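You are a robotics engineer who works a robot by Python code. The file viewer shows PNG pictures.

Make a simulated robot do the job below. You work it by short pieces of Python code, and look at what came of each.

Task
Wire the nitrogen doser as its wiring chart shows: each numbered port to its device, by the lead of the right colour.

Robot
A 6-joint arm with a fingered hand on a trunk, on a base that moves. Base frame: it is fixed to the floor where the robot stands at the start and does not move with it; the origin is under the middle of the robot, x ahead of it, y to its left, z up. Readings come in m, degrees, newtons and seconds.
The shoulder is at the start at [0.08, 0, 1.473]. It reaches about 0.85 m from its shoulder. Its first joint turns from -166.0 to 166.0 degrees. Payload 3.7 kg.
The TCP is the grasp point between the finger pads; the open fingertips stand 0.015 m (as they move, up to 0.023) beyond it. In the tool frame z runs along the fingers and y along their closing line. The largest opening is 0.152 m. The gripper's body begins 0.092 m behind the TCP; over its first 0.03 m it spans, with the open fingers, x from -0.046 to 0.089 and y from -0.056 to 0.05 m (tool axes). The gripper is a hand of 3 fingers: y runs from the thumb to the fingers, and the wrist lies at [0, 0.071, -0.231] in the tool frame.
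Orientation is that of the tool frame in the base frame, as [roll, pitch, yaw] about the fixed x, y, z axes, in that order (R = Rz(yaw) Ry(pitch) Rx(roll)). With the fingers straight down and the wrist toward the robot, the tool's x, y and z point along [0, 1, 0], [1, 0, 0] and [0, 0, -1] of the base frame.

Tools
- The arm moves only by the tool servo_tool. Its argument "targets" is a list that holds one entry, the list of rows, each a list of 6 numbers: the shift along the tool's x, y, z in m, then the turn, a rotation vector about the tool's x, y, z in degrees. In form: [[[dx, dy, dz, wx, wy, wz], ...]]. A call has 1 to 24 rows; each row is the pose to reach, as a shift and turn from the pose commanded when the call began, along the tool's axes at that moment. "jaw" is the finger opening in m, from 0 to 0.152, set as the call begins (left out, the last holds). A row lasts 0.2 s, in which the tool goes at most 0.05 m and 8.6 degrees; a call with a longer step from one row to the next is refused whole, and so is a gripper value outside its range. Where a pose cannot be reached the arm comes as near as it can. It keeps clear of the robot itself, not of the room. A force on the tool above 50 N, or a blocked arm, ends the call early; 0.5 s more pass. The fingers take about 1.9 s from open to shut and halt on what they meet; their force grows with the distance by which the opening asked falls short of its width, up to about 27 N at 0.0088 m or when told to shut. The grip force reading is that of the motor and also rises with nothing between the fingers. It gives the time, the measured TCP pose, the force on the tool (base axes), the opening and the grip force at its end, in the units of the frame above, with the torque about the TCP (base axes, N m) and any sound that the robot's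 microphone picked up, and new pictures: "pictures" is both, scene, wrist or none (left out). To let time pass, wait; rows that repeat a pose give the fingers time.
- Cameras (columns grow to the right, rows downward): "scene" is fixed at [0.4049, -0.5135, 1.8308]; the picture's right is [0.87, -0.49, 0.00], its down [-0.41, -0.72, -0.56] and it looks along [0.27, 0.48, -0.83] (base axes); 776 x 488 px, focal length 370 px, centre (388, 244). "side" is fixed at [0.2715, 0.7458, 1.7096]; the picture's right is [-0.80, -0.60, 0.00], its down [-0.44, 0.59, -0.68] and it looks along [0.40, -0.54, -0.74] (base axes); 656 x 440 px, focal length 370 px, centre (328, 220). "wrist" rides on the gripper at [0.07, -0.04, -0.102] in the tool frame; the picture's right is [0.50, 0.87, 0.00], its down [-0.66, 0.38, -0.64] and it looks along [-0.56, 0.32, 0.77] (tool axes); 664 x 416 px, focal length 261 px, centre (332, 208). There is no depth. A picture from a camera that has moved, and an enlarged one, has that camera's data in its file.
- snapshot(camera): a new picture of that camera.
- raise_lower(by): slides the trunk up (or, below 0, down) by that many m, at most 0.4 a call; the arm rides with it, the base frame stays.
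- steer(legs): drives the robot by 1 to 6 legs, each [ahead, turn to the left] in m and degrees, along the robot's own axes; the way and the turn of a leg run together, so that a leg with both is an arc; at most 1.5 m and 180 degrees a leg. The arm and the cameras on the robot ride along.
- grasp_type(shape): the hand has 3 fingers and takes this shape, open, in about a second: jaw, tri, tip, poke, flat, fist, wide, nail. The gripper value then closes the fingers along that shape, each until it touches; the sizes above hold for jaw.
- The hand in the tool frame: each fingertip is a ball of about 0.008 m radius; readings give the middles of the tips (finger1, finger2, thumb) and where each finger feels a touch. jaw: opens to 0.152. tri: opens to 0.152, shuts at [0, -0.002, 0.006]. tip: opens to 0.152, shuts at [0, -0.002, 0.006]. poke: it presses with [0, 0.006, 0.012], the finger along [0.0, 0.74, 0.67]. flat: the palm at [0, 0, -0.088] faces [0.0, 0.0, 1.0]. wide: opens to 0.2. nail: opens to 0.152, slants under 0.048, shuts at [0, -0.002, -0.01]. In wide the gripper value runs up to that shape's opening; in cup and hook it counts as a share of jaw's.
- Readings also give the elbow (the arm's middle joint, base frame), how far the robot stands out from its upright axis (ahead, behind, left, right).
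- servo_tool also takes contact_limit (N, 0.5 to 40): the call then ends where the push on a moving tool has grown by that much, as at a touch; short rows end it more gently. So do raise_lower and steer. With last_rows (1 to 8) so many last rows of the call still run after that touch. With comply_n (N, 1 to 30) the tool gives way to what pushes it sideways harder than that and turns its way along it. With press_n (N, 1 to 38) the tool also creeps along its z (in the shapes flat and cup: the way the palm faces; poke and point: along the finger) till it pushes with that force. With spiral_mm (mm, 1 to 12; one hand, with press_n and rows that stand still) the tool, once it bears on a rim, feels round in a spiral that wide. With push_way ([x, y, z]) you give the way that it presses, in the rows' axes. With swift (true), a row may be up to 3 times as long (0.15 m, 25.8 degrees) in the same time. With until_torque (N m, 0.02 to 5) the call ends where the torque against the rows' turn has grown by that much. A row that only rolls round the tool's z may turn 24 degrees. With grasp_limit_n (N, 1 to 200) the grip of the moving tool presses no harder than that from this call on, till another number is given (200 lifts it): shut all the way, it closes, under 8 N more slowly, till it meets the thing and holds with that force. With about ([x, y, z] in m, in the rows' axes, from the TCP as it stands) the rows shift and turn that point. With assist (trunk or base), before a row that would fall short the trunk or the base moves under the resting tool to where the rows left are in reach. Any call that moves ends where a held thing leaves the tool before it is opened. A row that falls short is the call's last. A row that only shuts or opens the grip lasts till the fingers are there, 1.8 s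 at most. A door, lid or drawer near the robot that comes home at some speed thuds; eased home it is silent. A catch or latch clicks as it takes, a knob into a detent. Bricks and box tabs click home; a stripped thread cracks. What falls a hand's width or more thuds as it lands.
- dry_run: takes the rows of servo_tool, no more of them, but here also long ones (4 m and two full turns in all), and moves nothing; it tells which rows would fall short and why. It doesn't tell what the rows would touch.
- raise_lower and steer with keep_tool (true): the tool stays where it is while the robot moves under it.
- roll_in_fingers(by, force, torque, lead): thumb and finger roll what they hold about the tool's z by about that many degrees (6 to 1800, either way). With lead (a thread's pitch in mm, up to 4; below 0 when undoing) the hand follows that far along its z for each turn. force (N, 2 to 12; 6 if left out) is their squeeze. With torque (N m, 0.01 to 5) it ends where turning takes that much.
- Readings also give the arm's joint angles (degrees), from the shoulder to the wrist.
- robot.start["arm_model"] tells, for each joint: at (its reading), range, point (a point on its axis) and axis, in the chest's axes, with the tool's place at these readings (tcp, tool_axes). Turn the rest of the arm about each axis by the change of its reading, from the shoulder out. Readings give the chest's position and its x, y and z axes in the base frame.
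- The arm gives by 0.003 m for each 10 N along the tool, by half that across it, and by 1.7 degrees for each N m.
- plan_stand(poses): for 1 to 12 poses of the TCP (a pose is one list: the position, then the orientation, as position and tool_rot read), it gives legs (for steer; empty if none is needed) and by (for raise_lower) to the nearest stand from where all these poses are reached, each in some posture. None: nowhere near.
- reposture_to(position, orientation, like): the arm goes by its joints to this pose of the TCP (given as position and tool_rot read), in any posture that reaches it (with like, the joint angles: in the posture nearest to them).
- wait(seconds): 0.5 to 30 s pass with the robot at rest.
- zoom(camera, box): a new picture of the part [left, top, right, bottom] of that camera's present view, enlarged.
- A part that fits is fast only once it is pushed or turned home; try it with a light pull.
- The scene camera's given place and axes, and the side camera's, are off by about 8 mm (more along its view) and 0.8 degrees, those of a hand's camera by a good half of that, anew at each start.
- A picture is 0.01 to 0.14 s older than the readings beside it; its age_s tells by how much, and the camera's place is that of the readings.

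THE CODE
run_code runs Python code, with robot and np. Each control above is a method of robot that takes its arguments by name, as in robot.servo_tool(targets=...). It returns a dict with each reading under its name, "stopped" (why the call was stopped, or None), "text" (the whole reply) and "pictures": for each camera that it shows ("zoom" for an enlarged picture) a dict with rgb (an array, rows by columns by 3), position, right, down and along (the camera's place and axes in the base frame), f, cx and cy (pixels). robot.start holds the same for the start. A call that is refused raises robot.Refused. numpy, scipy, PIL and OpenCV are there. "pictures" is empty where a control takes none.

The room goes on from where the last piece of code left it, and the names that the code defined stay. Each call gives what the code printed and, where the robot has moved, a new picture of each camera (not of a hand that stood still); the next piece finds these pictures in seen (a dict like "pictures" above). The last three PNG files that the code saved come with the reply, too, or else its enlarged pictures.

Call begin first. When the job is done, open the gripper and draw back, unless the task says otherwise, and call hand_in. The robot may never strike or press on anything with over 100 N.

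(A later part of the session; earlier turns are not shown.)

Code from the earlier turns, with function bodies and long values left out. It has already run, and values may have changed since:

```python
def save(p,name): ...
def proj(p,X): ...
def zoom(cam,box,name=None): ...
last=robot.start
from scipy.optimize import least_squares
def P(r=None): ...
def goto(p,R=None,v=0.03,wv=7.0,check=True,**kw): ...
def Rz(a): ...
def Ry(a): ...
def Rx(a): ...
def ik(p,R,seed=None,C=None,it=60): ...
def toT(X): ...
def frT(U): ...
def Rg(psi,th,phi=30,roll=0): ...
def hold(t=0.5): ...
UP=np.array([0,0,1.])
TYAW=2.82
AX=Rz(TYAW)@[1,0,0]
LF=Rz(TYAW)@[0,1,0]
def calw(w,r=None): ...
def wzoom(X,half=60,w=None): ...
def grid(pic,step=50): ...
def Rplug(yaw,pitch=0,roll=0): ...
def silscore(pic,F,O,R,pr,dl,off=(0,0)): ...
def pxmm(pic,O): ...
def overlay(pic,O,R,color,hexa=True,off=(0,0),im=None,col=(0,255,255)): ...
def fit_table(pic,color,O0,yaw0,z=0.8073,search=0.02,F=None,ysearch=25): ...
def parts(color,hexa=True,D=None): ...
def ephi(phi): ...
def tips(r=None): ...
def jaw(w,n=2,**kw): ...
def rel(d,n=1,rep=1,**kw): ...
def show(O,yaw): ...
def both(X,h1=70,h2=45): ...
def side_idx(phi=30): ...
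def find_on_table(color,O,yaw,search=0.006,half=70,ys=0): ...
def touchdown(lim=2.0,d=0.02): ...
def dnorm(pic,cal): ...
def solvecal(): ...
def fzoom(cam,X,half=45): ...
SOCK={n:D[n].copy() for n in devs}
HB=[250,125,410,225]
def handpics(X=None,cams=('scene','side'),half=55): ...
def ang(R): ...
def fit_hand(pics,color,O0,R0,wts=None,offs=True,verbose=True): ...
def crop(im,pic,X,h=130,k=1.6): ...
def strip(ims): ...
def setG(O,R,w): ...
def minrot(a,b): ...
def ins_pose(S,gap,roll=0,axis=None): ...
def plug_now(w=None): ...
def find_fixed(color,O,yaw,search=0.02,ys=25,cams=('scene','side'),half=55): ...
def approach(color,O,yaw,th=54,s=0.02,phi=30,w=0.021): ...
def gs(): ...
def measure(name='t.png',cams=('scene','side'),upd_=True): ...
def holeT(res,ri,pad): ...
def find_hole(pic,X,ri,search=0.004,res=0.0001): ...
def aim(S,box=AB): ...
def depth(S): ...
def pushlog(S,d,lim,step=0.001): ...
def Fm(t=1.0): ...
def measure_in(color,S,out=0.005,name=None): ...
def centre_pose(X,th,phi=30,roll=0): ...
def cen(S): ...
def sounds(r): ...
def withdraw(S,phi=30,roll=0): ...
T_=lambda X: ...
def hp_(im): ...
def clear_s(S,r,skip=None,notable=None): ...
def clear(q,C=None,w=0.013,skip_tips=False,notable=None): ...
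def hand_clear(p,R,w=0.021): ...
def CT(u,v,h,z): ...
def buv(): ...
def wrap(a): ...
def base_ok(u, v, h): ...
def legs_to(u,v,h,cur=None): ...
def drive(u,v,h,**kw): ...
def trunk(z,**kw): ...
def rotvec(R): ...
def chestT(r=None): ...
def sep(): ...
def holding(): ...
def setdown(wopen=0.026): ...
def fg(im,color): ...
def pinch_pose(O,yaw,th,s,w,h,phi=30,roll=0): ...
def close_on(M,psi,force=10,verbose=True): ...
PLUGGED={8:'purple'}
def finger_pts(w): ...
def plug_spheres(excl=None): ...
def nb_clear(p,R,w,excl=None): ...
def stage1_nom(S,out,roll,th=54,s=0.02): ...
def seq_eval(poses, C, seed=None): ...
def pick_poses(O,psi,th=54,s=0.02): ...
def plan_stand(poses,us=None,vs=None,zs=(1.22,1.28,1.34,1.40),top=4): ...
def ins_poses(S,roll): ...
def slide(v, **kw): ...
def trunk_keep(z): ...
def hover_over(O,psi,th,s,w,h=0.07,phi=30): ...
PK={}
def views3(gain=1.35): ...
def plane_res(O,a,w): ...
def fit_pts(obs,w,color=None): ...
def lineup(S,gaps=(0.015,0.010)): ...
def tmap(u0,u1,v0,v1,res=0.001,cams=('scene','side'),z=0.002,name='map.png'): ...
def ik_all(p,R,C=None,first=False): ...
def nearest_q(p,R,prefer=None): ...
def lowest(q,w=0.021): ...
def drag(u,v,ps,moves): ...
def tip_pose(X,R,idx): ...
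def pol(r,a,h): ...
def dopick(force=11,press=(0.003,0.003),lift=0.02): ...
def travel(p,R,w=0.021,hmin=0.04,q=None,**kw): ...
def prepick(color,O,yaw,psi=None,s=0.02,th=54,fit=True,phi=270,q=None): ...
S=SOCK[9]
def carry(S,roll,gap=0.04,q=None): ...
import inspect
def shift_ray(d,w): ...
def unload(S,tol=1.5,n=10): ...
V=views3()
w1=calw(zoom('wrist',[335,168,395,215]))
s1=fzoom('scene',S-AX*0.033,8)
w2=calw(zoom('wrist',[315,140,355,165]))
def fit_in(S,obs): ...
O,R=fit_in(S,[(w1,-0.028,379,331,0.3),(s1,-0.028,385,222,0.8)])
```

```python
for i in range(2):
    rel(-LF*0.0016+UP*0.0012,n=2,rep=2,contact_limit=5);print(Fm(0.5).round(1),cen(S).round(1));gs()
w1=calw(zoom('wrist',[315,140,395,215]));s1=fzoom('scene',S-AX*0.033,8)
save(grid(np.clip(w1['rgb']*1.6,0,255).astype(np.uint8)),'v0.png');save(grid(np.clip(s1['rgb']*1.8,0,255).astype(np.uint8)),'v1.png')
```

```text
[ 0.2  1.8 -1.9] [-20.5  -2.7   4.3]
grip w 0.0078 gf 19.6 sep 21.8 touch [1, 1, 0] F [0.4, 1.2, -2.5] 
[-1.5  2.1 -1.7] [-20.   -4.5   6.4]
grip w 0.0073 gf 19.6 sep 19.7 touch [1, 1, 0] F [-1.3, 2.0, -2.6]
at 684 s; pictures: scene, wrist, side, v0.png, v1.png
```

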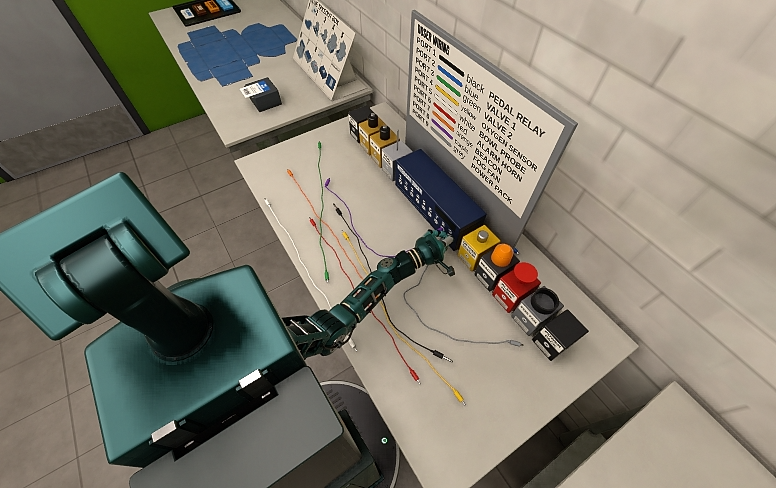

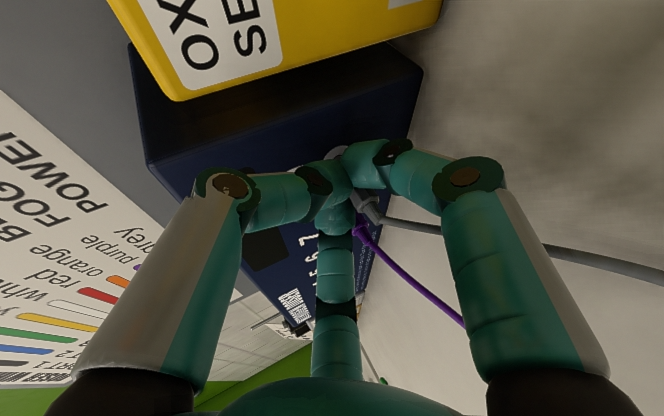

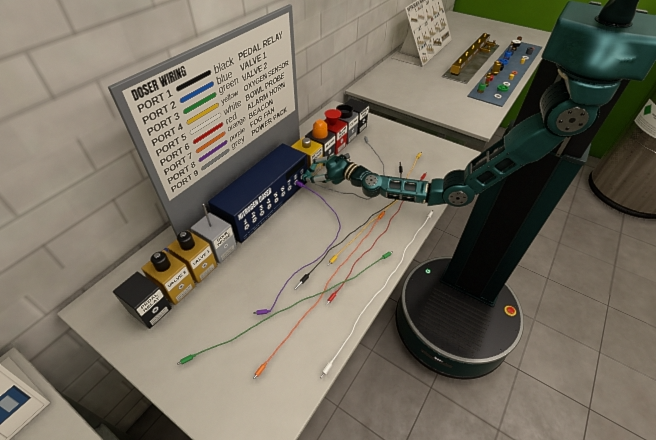

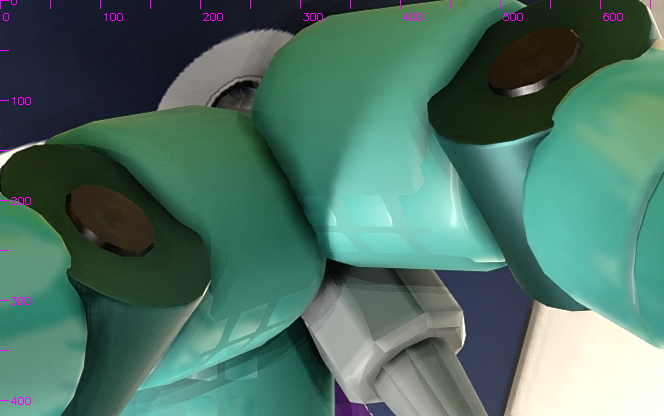

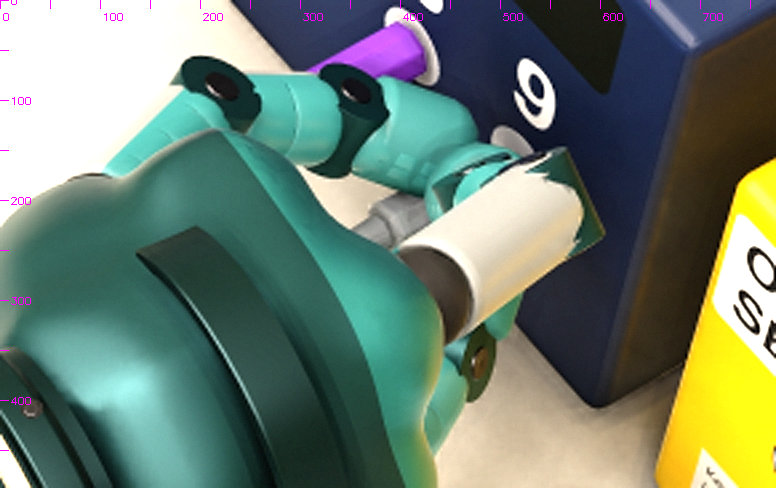

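```python
rel(LF*0.0012-UP*0.001,n=2,rep=1)
jaw(0.02,6,grasp_limit_n=200);gs()
rel(-AX*0.004,n=2,rep=2);hold();gs()
w1=calw(zoom('wrist',[290,125,410,215]));s1=fzoom('scene',S-AX*0.025,8);d1=fzoom('side',S-AX*0.02,8)
O=S-AX*0.005;R=Rplug(TYAW)
for i,v in enumerate((w1,s1,d1)): save(grid(np.clip(overlay(v,O,R,'grey')*1.5,0,255).astype(np.uint8)),'v%d.png'%i)
```

```text
grip w 0.0198 gf 0.0 sep 32.7 touch [0, 0, 1] F [-6.1, 0.5, -0.5] 
grip w 0.0211 gf 0.0 sep 32.7 touch [0, 0, 1] F [-2.4, 0.6, -0.3]
at 688 s; pictures: scene, wrist, side, v0.png, v1.png, v2.png
```

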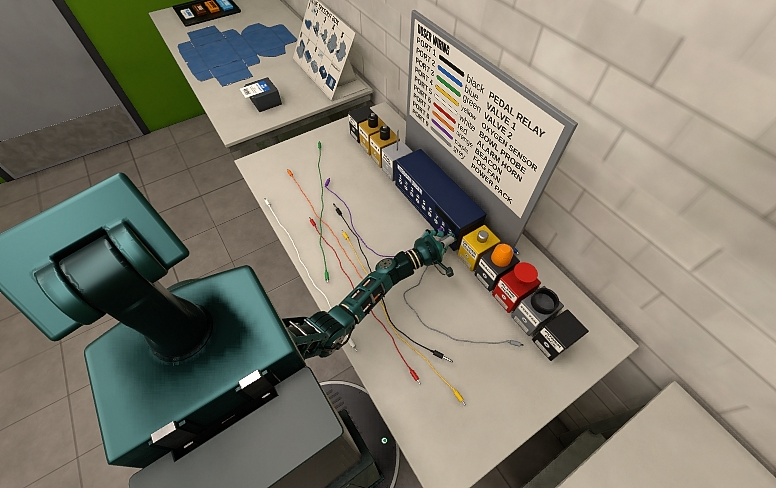

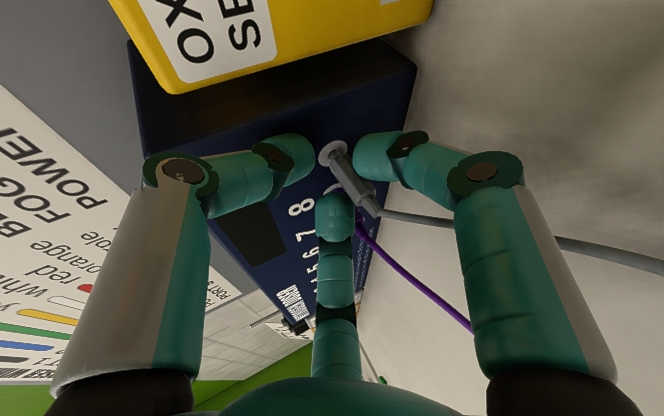

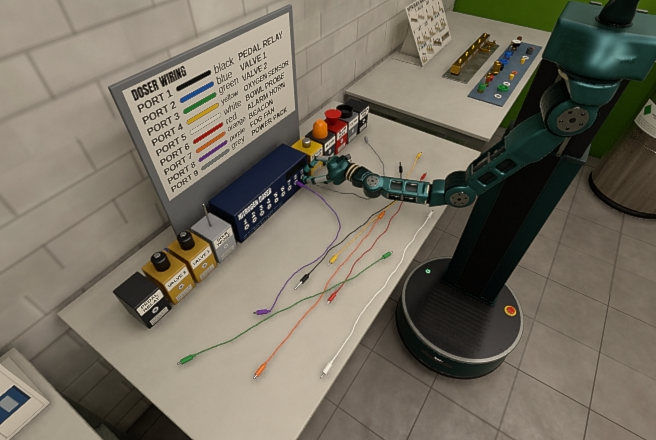

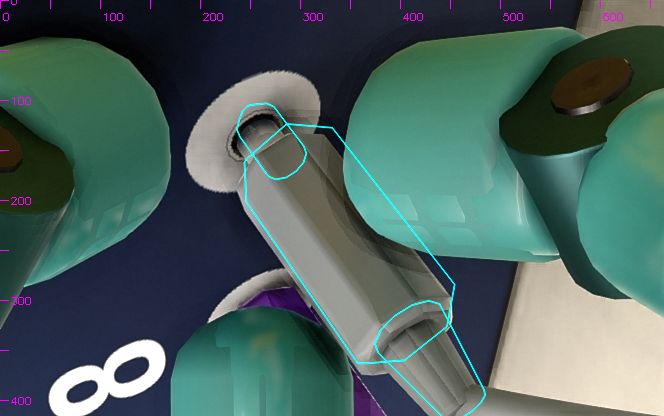

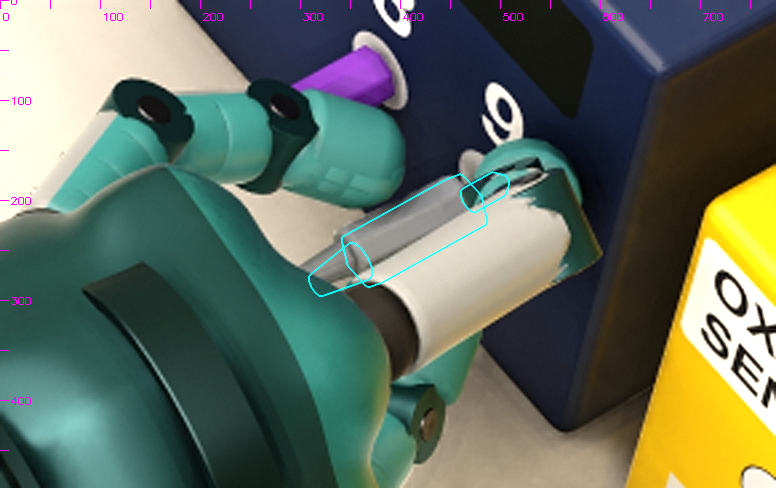

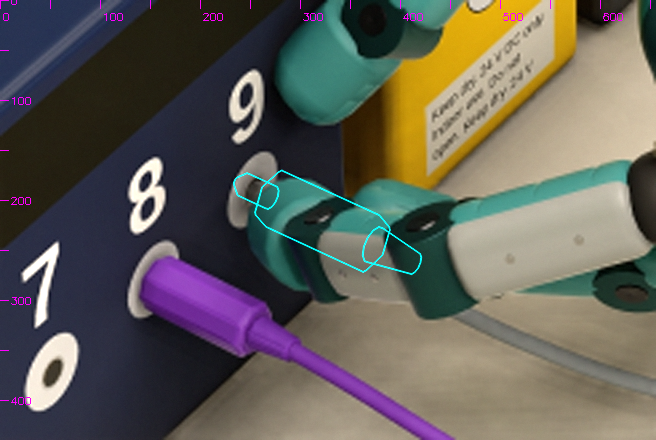

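```python
rel(-AX*0.005,n=2,rep=2);hold();gs()
X=S-AX*(0.005+0.022)-UP*0.0007
p,R=centre_pose(X,60,270,35)
print(hand_clear(p,R,0.02),nb_clear(p,R,0.02),hand_clear(p+AX*0.005,R,0.012),nb_clear(p+AX*0.005,R,0.012))
print((p-P())@Rz(TYAW)*1000, np.round(ik(p,R,np.array(last['joint angles']))[0]))
```

```text
grip w 0.0212 gf 0.1 sep 32.7 touch None F [-0.2, -0.6, 0.1] 
(0.01, 'doser', 12) (1.5, 5.9, 7.9) (0.007, 'doser', 12) (2.2, 7.2, 4.9)
[ -1.1171   5.1334 -10.2425] [ 72.  23.   0.  60.  60.  29. 155.]
at 690 s; pictures: scene, wrist, side
```

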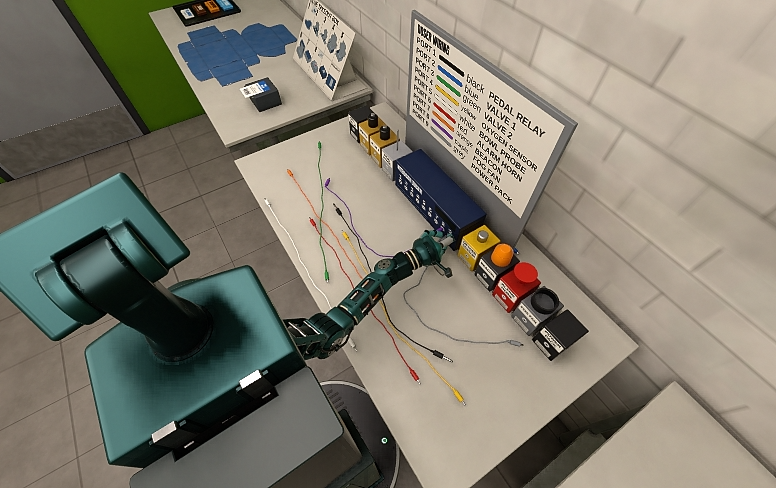

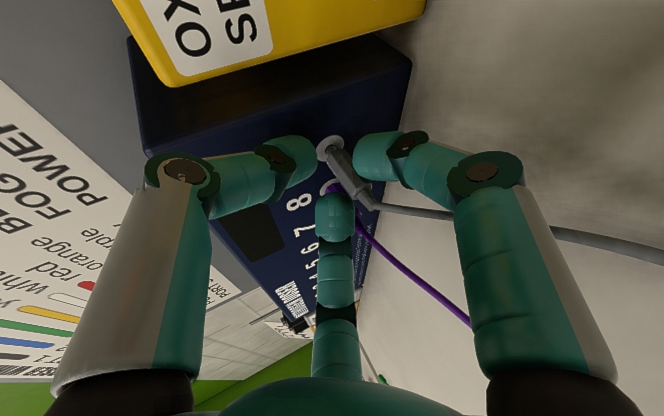

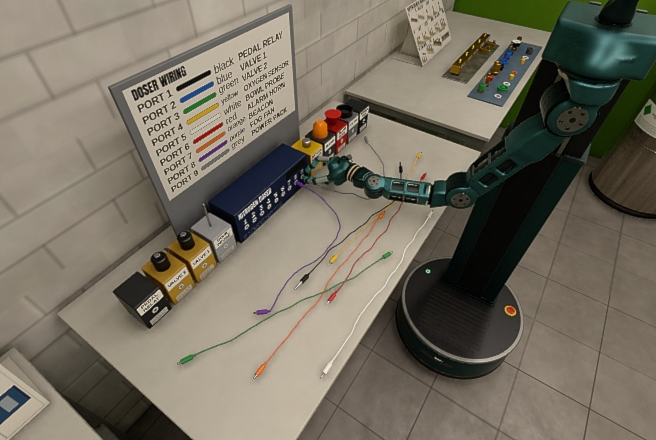

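```python
r=goto(p,R,v=0.003,wv=1.5,contact_limit=3);hold();gs();print(cen(S).round(1))
jaw(0.017,4,grasp_limit_n=200);gs()
jaw(0.0,8,grasp_limit_n=8);hold();gs();print(cen(S).round(1),Fm().round(1));print(((tips()-S)@Rz(TYAW)*1000).round(1))
save(wzoom(HB)['rgb'],'t.png')
```

```text
grip w 0.0212 gf 0.0 sep 32.7 touch None F [-0.2, -0.4, 0.2] 
[-25.6  -1.1  -1.6]
grip w 0.0173 gf 2.6 sep 23.6 touch [1, 1, 1] F [-0.4, -0.3, 0.8] 
grip w 0.0172 gf 8.0 sep 23.3 touch [1, 1, 1] F [0.5, -0.7, 0.9] 
[-27.1  -1.5   0.3] [ 0.3 -0.4  0.6]
[[-30.7  -7.4 -12.3]
 [-29.4  10.7   2.3]
 [-21.1  -7.8  10.7]]
Traceback (most recent call last):
  File "code119", line 4, in <module>
    save(wzoom(HB)['rgb'],'t.png')
         ~~~~~^^^^
  File "code23", line 18, in wzoom
    w=w or look();return calw(zoom('wrist',boxat(w,X,half)))
                                           ~~~~~^^^^^^^^^^
  File "code23", line 14, in boxat
    H,W=pic['rgb'].shape[:2];u,v=proj(pic,X);hw=half;hh=half*H/W
                                 ~~~~^^^^^^^
  File "code4", line 8, in proj
    d=np.array(X,float)-np.array(p['position'])
      ~~~~~~~~~~~~~~~~~^~~~~~~~~~~~~~~~~~~~~~~~
ValueError: operands could not be broadcast together with shapes (4,) (3,)
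at 697 s; pictures: scene, wrist, side
```

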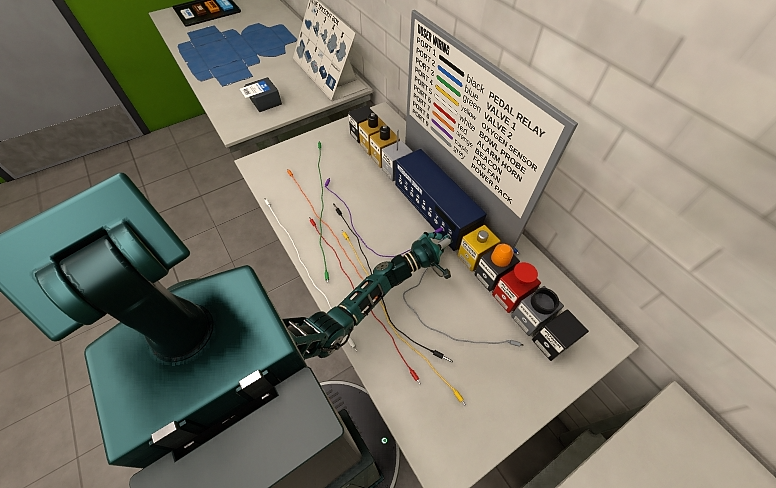

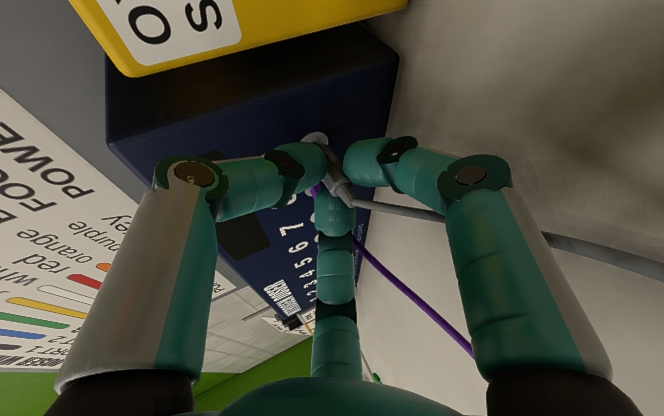

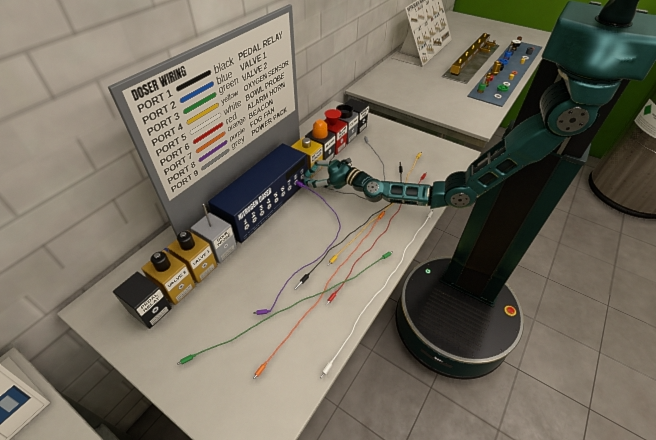

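```python
def seatpush(S,n=7,fmax=19,step=0.002):
    snap=False
    for i in range(n):
        r=rel(AX*step,n=2,rep=1,contact_limit=8);F=np.array(r['contact_force'])@Rz(TYAW);sn=sounds(r)
        print(cen(S).round(1),'F',F.round(1),'w',r['gripper_width'],r['gripper_force'],[int(x is not None) for x in r['touch']] if r.get('touch') else None,sn,(r['stopped'] or '')[:40])
        if sn: snap=True;break
        if F[0]<-fmax: break
    return snap
jaw(0.0,4,grasp_limit_n=22);gs()
snap=seatpush(S)
save(calw(zoom('wrist',HB))['rgb'],'t.png')
```

```text
grip w 0.0173 gf 22.1 sep 20.5 touch [1, 1, 1] F [1.5, -1.7, 2.7] 
[-27.2  -2.2   0.4] F [-1.5 -1.2  3.5] w 0.0176 21.9 [1, 1, 1] [] 
[-27.   -2.3   0.4] F [-4.8 -1.6  4.2] w 0.0172 21.5 [1, 1, 1] [] 
[-26.4  -2.4   0.4] F [-7.5 -1.5  4.1] w 0.0172 21.7 [1, 1, 1] [] 
[-25.9  -2.8   0.5] F [-8.9 -1.2  5. ] w 0.017 21.9 [1, 1, 1] [] 
[-24.7  -1.2  -0.6] F [-13.5  -0.9   4.2] w 0.017 22.0 [1, 1, 1] [] 
[-20.3  -1.6   0.7] F [-10.   -1.2   3.7] w 0.0169 21.8 [1, 1, 1] ['heard: snap']
at 704 s; pictures: scene, wrist, side, t.png
```

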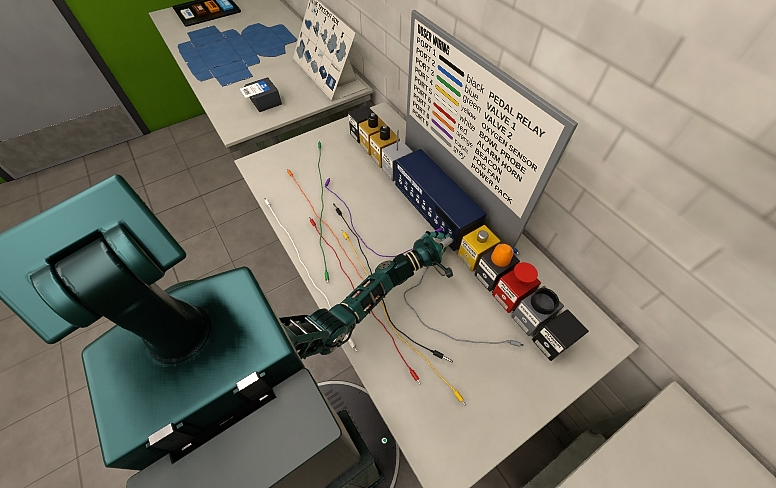

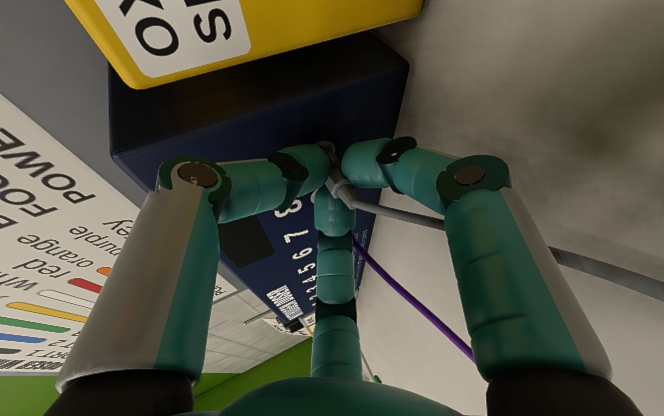

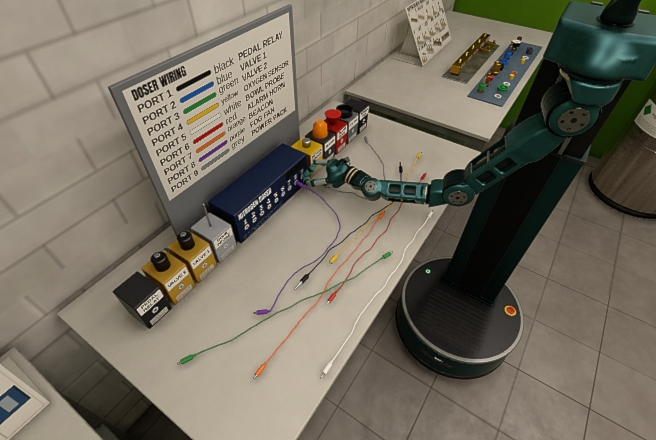

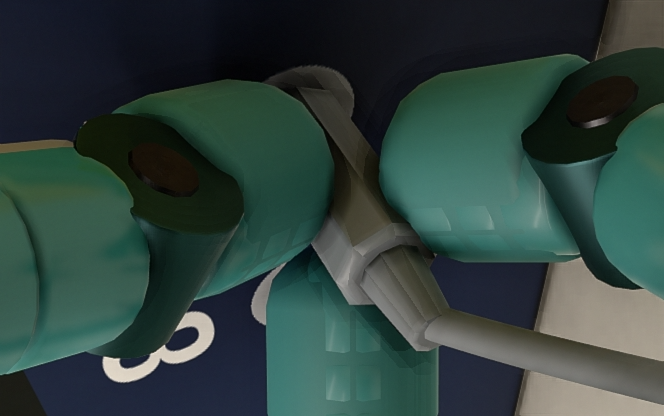

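```python
def finish(key,color,phi=270,roll=0,wopen=0.021):
    S=SOCK[key]
    r=rel(AX*0.0015,n=2,rep=1,contact_limit=5);print('press',cen(S).round(1),(np.array(r['contact_force'])@Rz(TYAW)).round(1),sounds(r))
    for i in range(10):
        F=np.array(last['contact_force'])@Rz(TYAW)
        if F[0]>1.5: break
        r=rel(-AX*min(0.003,max(0.001,(1.5-F[0])*0.0003)),n=2,rep=1)
        if sounds(r): print(sounds(r))
    print('pull',cen(S).round(1),(np.array(last['contact_force'])@Rz(TYAW)).round(1))
    jaw(wopen,6,grasp_limit_n=200);gs()
    rel(-AX*0.005,n=2,rep=2);hold();gs()
    PLUGGED[key]=color
    w1=calw(zoom('wrist',[275,120,395,210]));ims=[np.clip(overlay(v,S,Rplug(TYAW),color)*1.4,0,255).astype(np.uint8) for v in (w1,)]
    return ims[0]
im=finish(9,'grey',270,35);save(im,'t.png')
```

```text
press [-20.2  -1.9   0.9] [-10.5  -1.4   4.6] []
pull [-21.9  -1.1   1. ] [ 2.1 -0.9  3.7]
grip w 0.0215 gf 0.1 sep 24.1 touch [1, 1, 1] F [0.4, 0.4, -0.9] 
grip w 0.0191 gf 0.1 sep 23.1 touch [1, 1, 1] F [-0.4, 0.1, 1.3]
at 715 s; pictures: scene, wrist, side, t.png
```

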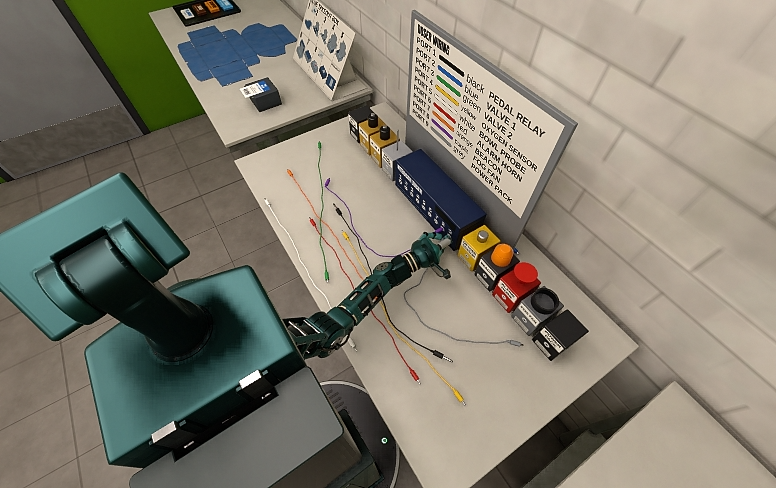

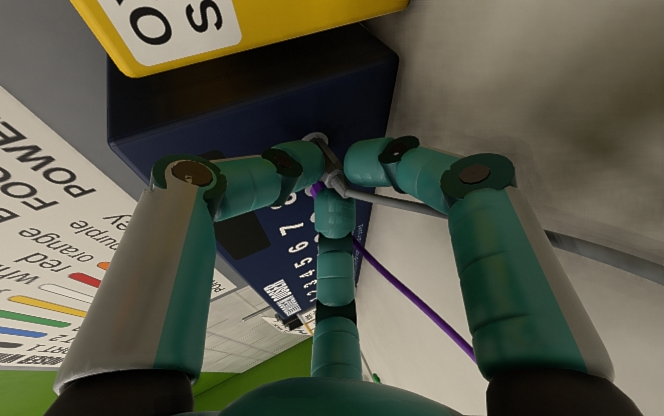

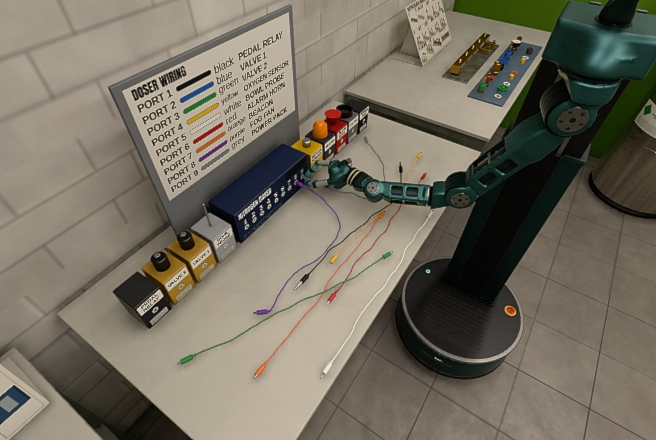

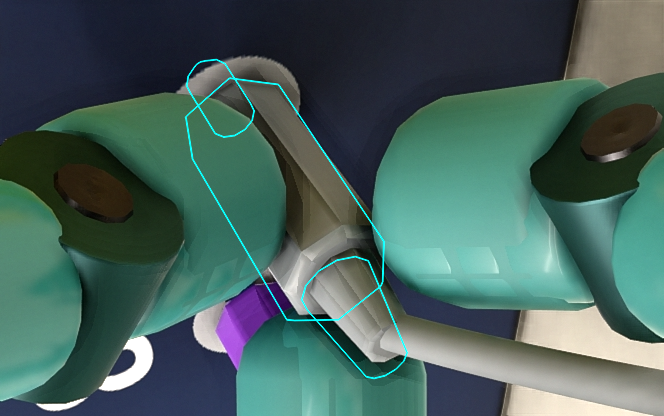

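```python
hold(1.0);gs();print(((tips()-S)@Rz(TYAW)*1000).round(1))
jaw(0.0245,6,grasp_limit_n=200);gs();print(((tips()-S)@Rz(TYAW)*1000).round(1))
```

```text
grip w 0.0203 gf 0.0 sep 23.1 touch [1, 1, 1] F [-0.3, 1.3, -0.1] 
[[-31.7  -7.1 -12. ]
 [-31.1  11.3   2. ]
 [-21.8  -7.5  10.8]]
grip w 0.0231 gf 0.0 sep 32.3 touch None F [-0.3, -0.1, -0.4] 
[[-31.1  -9.1 -17.2]
 [-31.7  16.9   1.9]
 [-17.9  -9.1  12.3]]
at 718 s; pictures: scene, wrist, side
```

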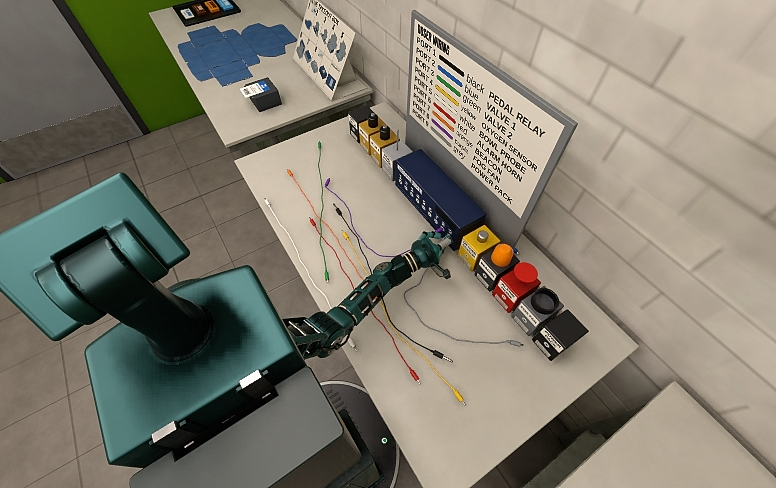

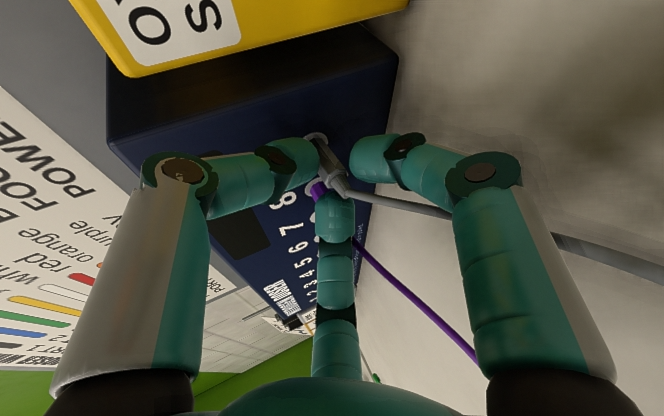

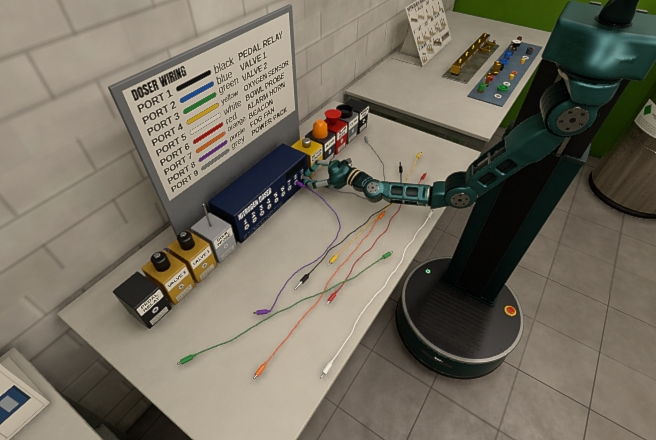

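```python
def withdraw(S,phi=270,roll=0):
    hu=Rz(TYAW)@Rx(roll)@UP
    r=rel(-AX*0.012+hu*0.004,n=4,rep=0,contact_limit=6)
    if r['stopped']: print('withdraw stop',r['stopped'],r['contact_force']);return
    p,R=centre_pose(S-AX*0.055+hu*0.04,58,phi,roll);r=goto(p,R,v=0.008,wv=3);print('F',r['contact_force'],r.get('touch'))
    p,R=centre_pose(S-AX*0.10+UP*0.10,54,phi,roll*0.5);goto(p,R,v=0.015,wv=4)
withdraw(S,270,35);print(last['joint angles'])
save(strip([fzoom('side',S,22)['rgb'],fzoom('scene',S,22)['rgb']]),'t.png')
```

```text
F [0.4, -0.7, 0.0] None
[66.8, 13.9, 0.0, 104.6, 131.1, 35.1, 59.2]
at 722 s; pictures: scene, wrist, side, t.png
```

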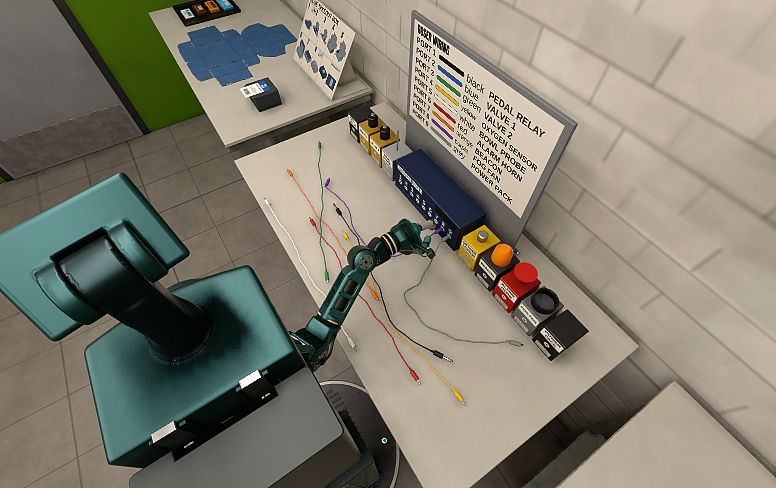

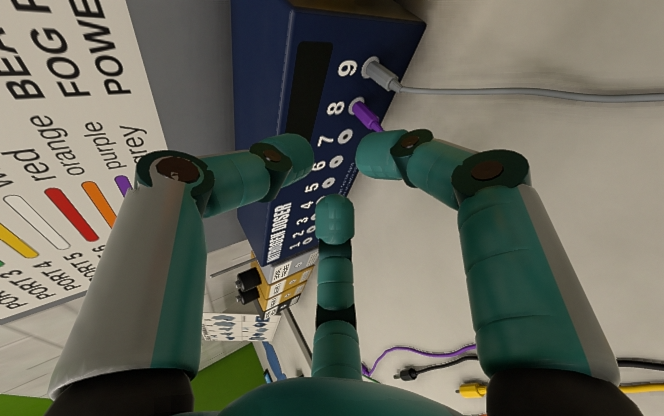

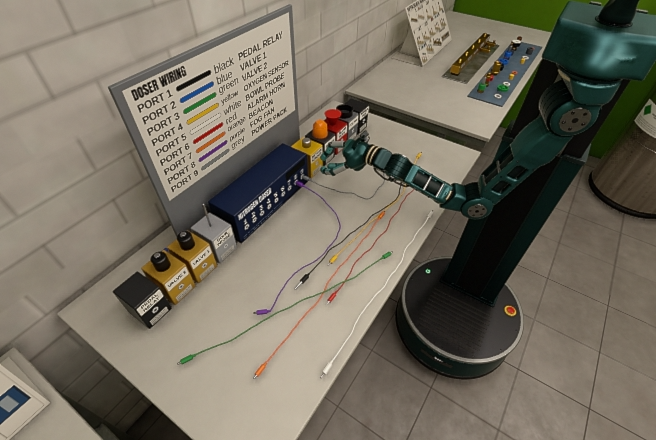

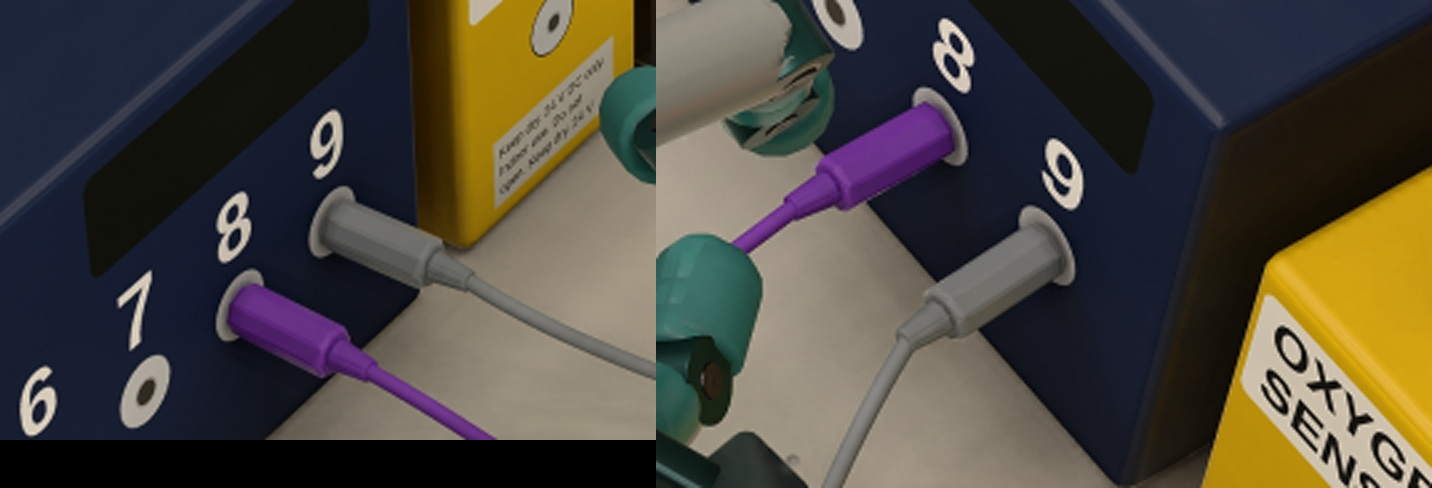

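```python
tmap(-0.40,0.10,-0.70,-0.10,0.0007,cams=('scene',))
(s_,O,yw,_),ims=find_fixed('grey',frT([-0.035,-0.53,0.006]),-50,cams=('scene',),search=0.03,ys=40,half=30)
print(toT(O),yw);save(ims[0],'t.png')
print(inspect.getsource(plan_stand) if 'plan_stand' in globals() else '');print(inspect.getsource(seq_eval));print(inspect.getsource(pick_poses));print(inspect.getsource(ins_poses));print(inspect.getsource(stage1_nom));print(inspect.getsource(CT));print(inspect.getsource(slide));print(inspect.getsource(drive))
```

```text
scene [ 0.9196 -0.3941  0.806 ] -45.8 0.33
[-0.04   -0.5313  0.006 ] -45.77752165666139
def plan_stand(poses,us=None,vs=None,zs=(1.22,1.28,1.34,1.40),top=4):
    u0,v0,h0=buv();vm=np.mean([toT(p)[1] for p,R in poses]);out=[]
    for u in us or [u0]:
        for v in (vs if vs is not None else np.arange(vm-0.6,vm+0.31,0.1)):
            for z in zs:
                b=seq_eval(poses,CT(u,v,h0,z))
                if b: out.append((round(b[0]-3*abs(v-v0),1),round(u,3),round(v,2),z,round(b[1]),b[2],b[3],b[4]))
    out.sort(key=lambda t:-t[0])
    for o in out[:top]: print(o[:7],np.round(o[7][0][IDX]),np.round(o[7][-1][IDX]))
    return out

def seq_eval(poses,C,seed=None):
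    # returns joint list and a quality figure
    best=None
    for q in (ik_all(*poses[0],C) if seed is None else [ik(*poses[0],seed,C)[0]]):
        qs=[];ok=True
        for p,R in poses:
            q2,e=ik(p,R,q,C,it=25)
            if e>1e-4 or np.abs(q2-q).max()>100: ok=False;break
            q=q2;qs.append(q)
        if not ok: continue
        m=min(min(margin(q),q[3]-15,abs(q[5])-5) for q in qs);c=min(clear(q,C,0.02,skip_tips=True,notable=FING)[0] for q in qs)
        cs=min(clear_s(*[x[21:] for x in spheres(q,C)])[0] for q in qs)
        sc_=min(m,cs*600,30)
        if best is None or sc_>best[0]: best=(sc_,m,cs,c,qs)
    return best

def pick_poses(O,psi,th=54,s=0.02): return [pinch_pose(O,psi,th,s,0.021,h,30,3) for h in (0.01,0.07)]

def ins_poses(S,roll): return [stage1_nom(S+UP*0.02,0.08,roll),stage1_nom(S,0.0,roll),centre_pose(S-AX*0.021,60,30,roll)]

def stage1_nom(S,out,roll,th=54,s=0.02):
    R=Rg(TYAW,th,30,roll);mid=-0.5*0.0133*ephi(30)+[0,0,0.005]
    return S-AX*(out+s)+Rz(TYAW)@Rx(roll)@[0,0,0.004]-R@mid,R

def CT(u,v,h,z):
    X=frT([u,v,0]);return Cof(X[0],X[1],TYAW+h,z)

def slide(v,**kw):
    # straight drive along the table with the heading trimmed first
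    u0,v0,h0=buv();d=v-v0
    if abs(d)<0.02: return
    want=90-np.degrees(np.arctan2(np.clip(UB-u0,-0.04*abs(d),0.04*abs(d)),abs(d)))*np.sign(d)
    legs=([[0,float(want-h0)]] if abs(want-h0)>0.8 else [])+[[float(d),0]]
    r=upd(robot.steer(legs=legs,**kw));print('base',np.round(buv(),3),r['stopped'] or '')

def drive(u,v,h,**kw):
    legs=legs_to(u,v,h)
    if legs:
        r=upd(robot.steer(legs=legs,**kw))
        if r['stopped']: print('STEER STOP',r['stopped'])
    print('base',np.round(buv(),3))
at 722 s; pictures: map.png, t.png
```

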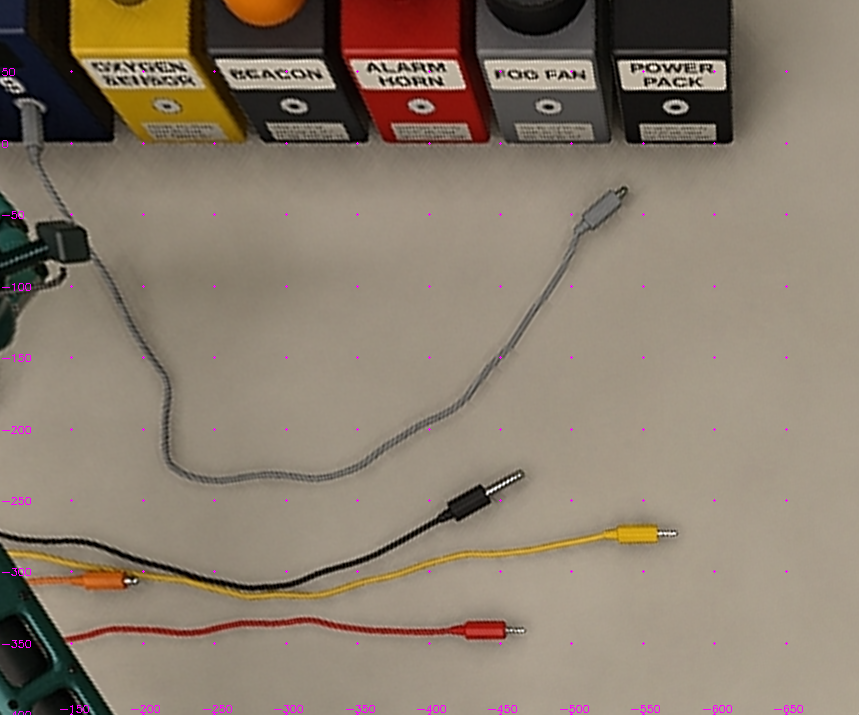

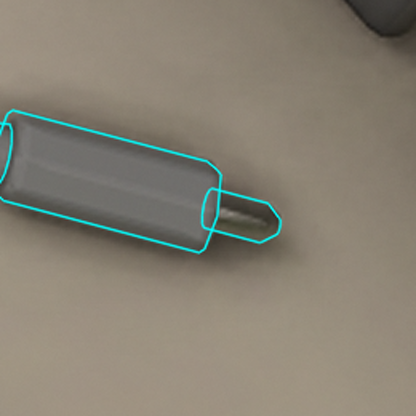

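```python
def pick_poses(O,psi,th=54,s=0.02,phi=270,yaw=None):
    yaw=psi if yaw is None else yaw;M=np.array(O)-s*(Rz(yaw)@[1,0,0])
    return [pinch_pose(M,psi,th,0,0.021,h,phi,0) for h in (0.01,0.07)]
def stage1_nom(S,out,roll,th=54,s=0.019,phi=270):
    R=Rg(TYAW,th,phi,roll);mid=-0.5*0.0133*ephi(phi)+[0,0,0.005]
    return S-AX*(out+s)+Rz(TYAW)@Rx(roll)@[0,0,0.005]-R@mid,R
def ins_poses(S,roll,phi=270,th2=60): return [stage1_nom(S+UP*0.02,0.08,roll,phi=phi),stage1_nom(S,0.0,roll,phi=phi),centre_pose(S-AX*0.021,th2,phi,roll)]
Og,yg=O,yw
for psi in (-46,-36,-26):
    p,R=pick_poses(Og,psi,yaw=yg)[0];print(psi,hand_clear(p,R,0.021),hand_clear(p,R,0.027))
S=SOCK['power']
for roll in (0,20,35,-20):
    print('roll',roll);o=plan_stand(pick_poses(Og,-40,yaw=yg)+ins_poses(S,roll),vs=np.arange(-1.0,-0.29,0.1),zs=(1.2,1.26,1.32,1.40),top=3)
print(buv(),last['chest position'])
```

```text
-46 (0.0326, 'devR', 8) (0.0318, 'devR', 6)
-36 (0.0325, 'devR', 12) (0.0311, 'devR', 12)
-26 (0.0309, 'devR', 12) (0.0294, 'devR', 12)
roll 0
(np.float64(15.3), np.float64(-0.663), np.float64(-0.4), 1.26, 15, 0.0443, 0.0097) [ 97.  29.  52.  72.  40. 110.] [124.  36.  39. 125. -40.  53.]
(np.float64(15.2), np.float64(-0.663), np.float64(-0.5), 1.26, 15, 0.0443, 0.0097) [  84.   29.   51. -103.  -52.  -74.] [ 112.   24.   61.  -55.   26. -124.]
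(np.float64(0.7), np.float64(-0.663), np.float64(-0.7), 1.2, 2, 0.0333, 0.0097) [ 61.  44.  36. -97. -74. -79.] [  85.   18.   84.  -73.   -7. -108.]
roll 20
(np.float64(18.0), np.float64(-0.663), np.float64(-0.5), 1.26, 18, 0.0443, 0.0063) [  84.   29.   51. -103.  -52.  -74.] [ 115.   26.   57.  -51.   26. -108.]
(np.float64(12.3), np.float64(-0.663), np.float64(-0.4), 1.26, 12, 0.0443, 0.0063) [ 97.  29.  52.  72.  40. 110.] [125.  42.  27. 132. -43.  65.]
(np.float64(1.4), np.float64(-0.663), np.float64(-0.7), 1.2, 2, 0.0328, 0.0063) [ 61.  44.  36. -97. -74. -79.] [ 88.  18.  83. -74.  -7. -87.]
roll 35
(np.float64(20.5), np.float64(-0.663), np.float64(-0.5), 1.26, 21, 0.0422, 0.0025) [  84.   29.   51. -103.  -52.  -74.] [116.  28.  53. -48.  26. -97.]
(np.float64(1.8), np.float64(-0.663), np.float64(-0.7), 1.2, 3, 0.0327, 0.0025) [ 61.  44.  36. -97. -74. -79.] [ 89.  18.  82. -76.  -8. -69.]
roll -20
(np.float64(16.4), np.float64(-0.663), np.float64(-0.4), 1.2, 16, 0.0405, 0.0063) [ 97.  26.  69. -89. -37. -94.] [ 122.   30.   63.  -78.   34. -118.]
(np.float64(15.3), np.float64(-0.663), np.float64(-0.4), 1.26, 15, 0.0443, 0.0063) [ 97.  29.  52.  72.  40. 110.] [122.  34.  44. 122. -40.  37.]
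(np.float64(14.4), np.float64(-0.663), np.float64(-0.3), 1.2, 15, 0.0443, 0.0063) [109.  30.  62.  86.  25.  93.] [131.  48.  30. 115. -48.  43.]
[-0.6628 -0.3994 91.18  ] [0.29, -0.2919, 1.2601]
at 722 s; pictures: none, as the robot has not moved
```

```python
im=prepick('grey',Og,yg,psi=-42,q=np.array([97,29,0,52,72,40,110.]));save(im,'t.png');print(last['joint angles'],PK)
```

```text
Traceback (most recent call last):
  File "code126", line 1, in <module>
    im=prepick('grey',Og,yg,psi=-42,q=np.array([97,29,0,52,72,40,110.]));save(im,'t.png');print(last['joint angles'],PK)
  File "code97", line 19, in prepick
    O2,y2,sc_,im=find_on_table(color,O,yaw,search=0.002);dd=(O2-O)@Rz(yaw)*1000
                 ~~~~~~~~~~~~~^^^^^^^^^^^^^^^^^^^^^^^^^^
  File "code32", line 3, in find_on_table
    w=look();z=wzoom(np.array(O)-0.012*(Rz(yaw)@[1,0,0]),half,w)
  File "code23", line 12, in look
    return calw(snap())
                ~~~~^^
TypeError: 'bool' object is not callable
at 729 s; pictures: scene, wrist, side
```

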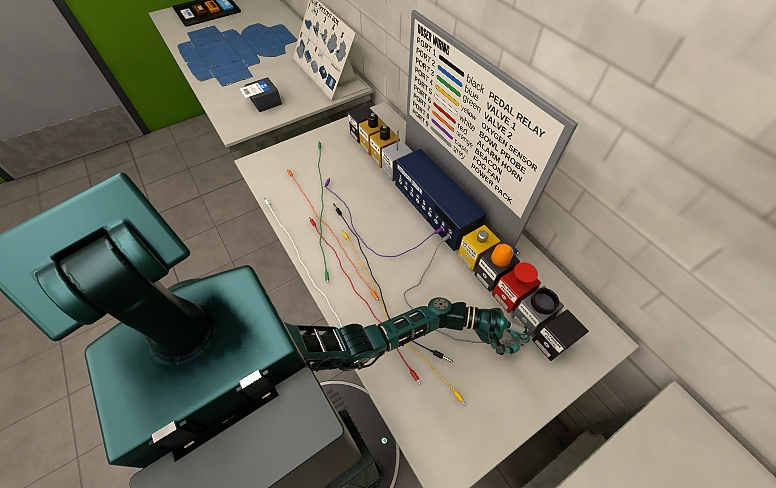

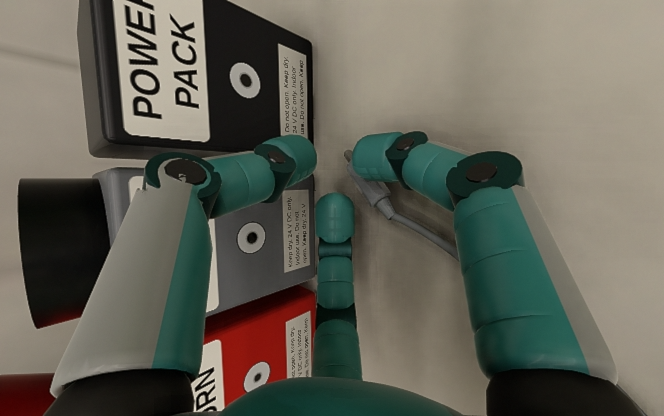

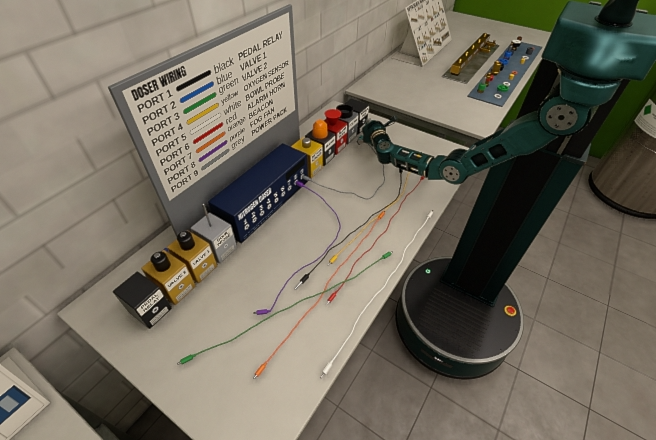

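```python
import types
def snap(cam='wrist',name=None):
    p=robot.snapshot(camera=cam)['pictures'][cam]
    if name: save(p,name)
    return p
O2,y2,sc_,im=find_on_table('grey',Og,yg,search=0.002);print((O2-Og)@Rz(yg)*1000,y2,sc_)
z=wzoom(Og-0.015*(Rz(yg)@[1,0,0]),55);save(np.clip(overlay(z,Og,Rplug(yg),'grey')*1.4,0,255).astype(np.uint8),'t.png')
```

```text
[ 1.416  -0.6673  0.    ] -45.88834084179517 0.2406424453343738
at 729 s; pictures: t.png
```

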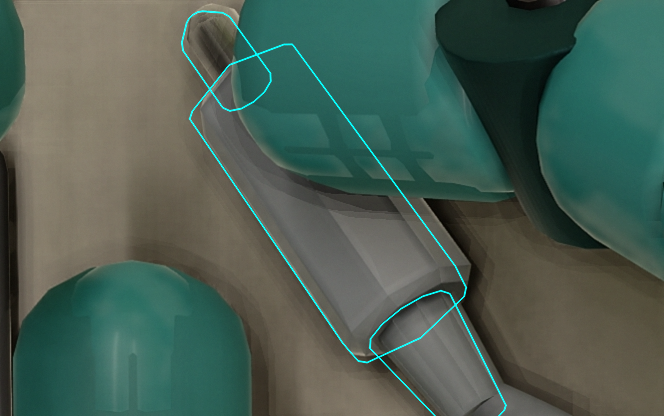

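```python
PK.update(O=(Og+O2)/2,yaw=yg,psi=-42,s=0.02,w=0.021,th=54,rl=0)
dopick(force=12);print(last['joint angles'])
V=views3()
```

```text
w 0.0207 gf 0.0 F [-0.8, -0.3, 1.4] touch [None, [-0.0194, 0.0169, 0.0122], None]
[[1.1, -15.3, 3.1], [0.3, 15.4, 3.2], [16.9, 0.0, 25.8]]
w 0.0162 gf 0.0 F [-0.5, -0.5, 3.4] touch [[0.0157, 0.0156, 0.0109], [-0.0165, 0.0155, 0.0112], None]
[[1.6, -13.9, 3.6], [1.4, 14.7, 3.5], [15.9, 0.7, 24.0]]
w 0.0055 gf 12.1 F [0.2, -0.2, 6.6] touch [[0.0063, 0.0066, 0.0051], [-0.007, 0.0084, 0.006], [-0.0004, 0.0018, 0.0073]]
[[3.4, -10.0, 3.9], [2.9, 12.1, 3.1], [6.6, -0.2, 11.9]]
grip w 0.0057 gf 11.6 sep 22.1 touch [1, 1, 1] F [0.6, 0.0, 0.2] 
w 0.0057 gf 11.6 F [0.6, 0.0, 0.2] touch [[0.0057, 0.0064, 0.0066], [-0.0061, 0.0083, 0.0058], [0.0006, 0.0027, 0.0074]]
[[1.3, -9.6, 19.3], [0.7, 12.5, 18.5], [4.5, 0.2, 27.3]]
[96.0, 29.3, 0.0, 53.7, 76.1, 41.6, 105.0]
at 738 s; pictures: scene, wrist, side, v0.png, v1.png, v2.png
```

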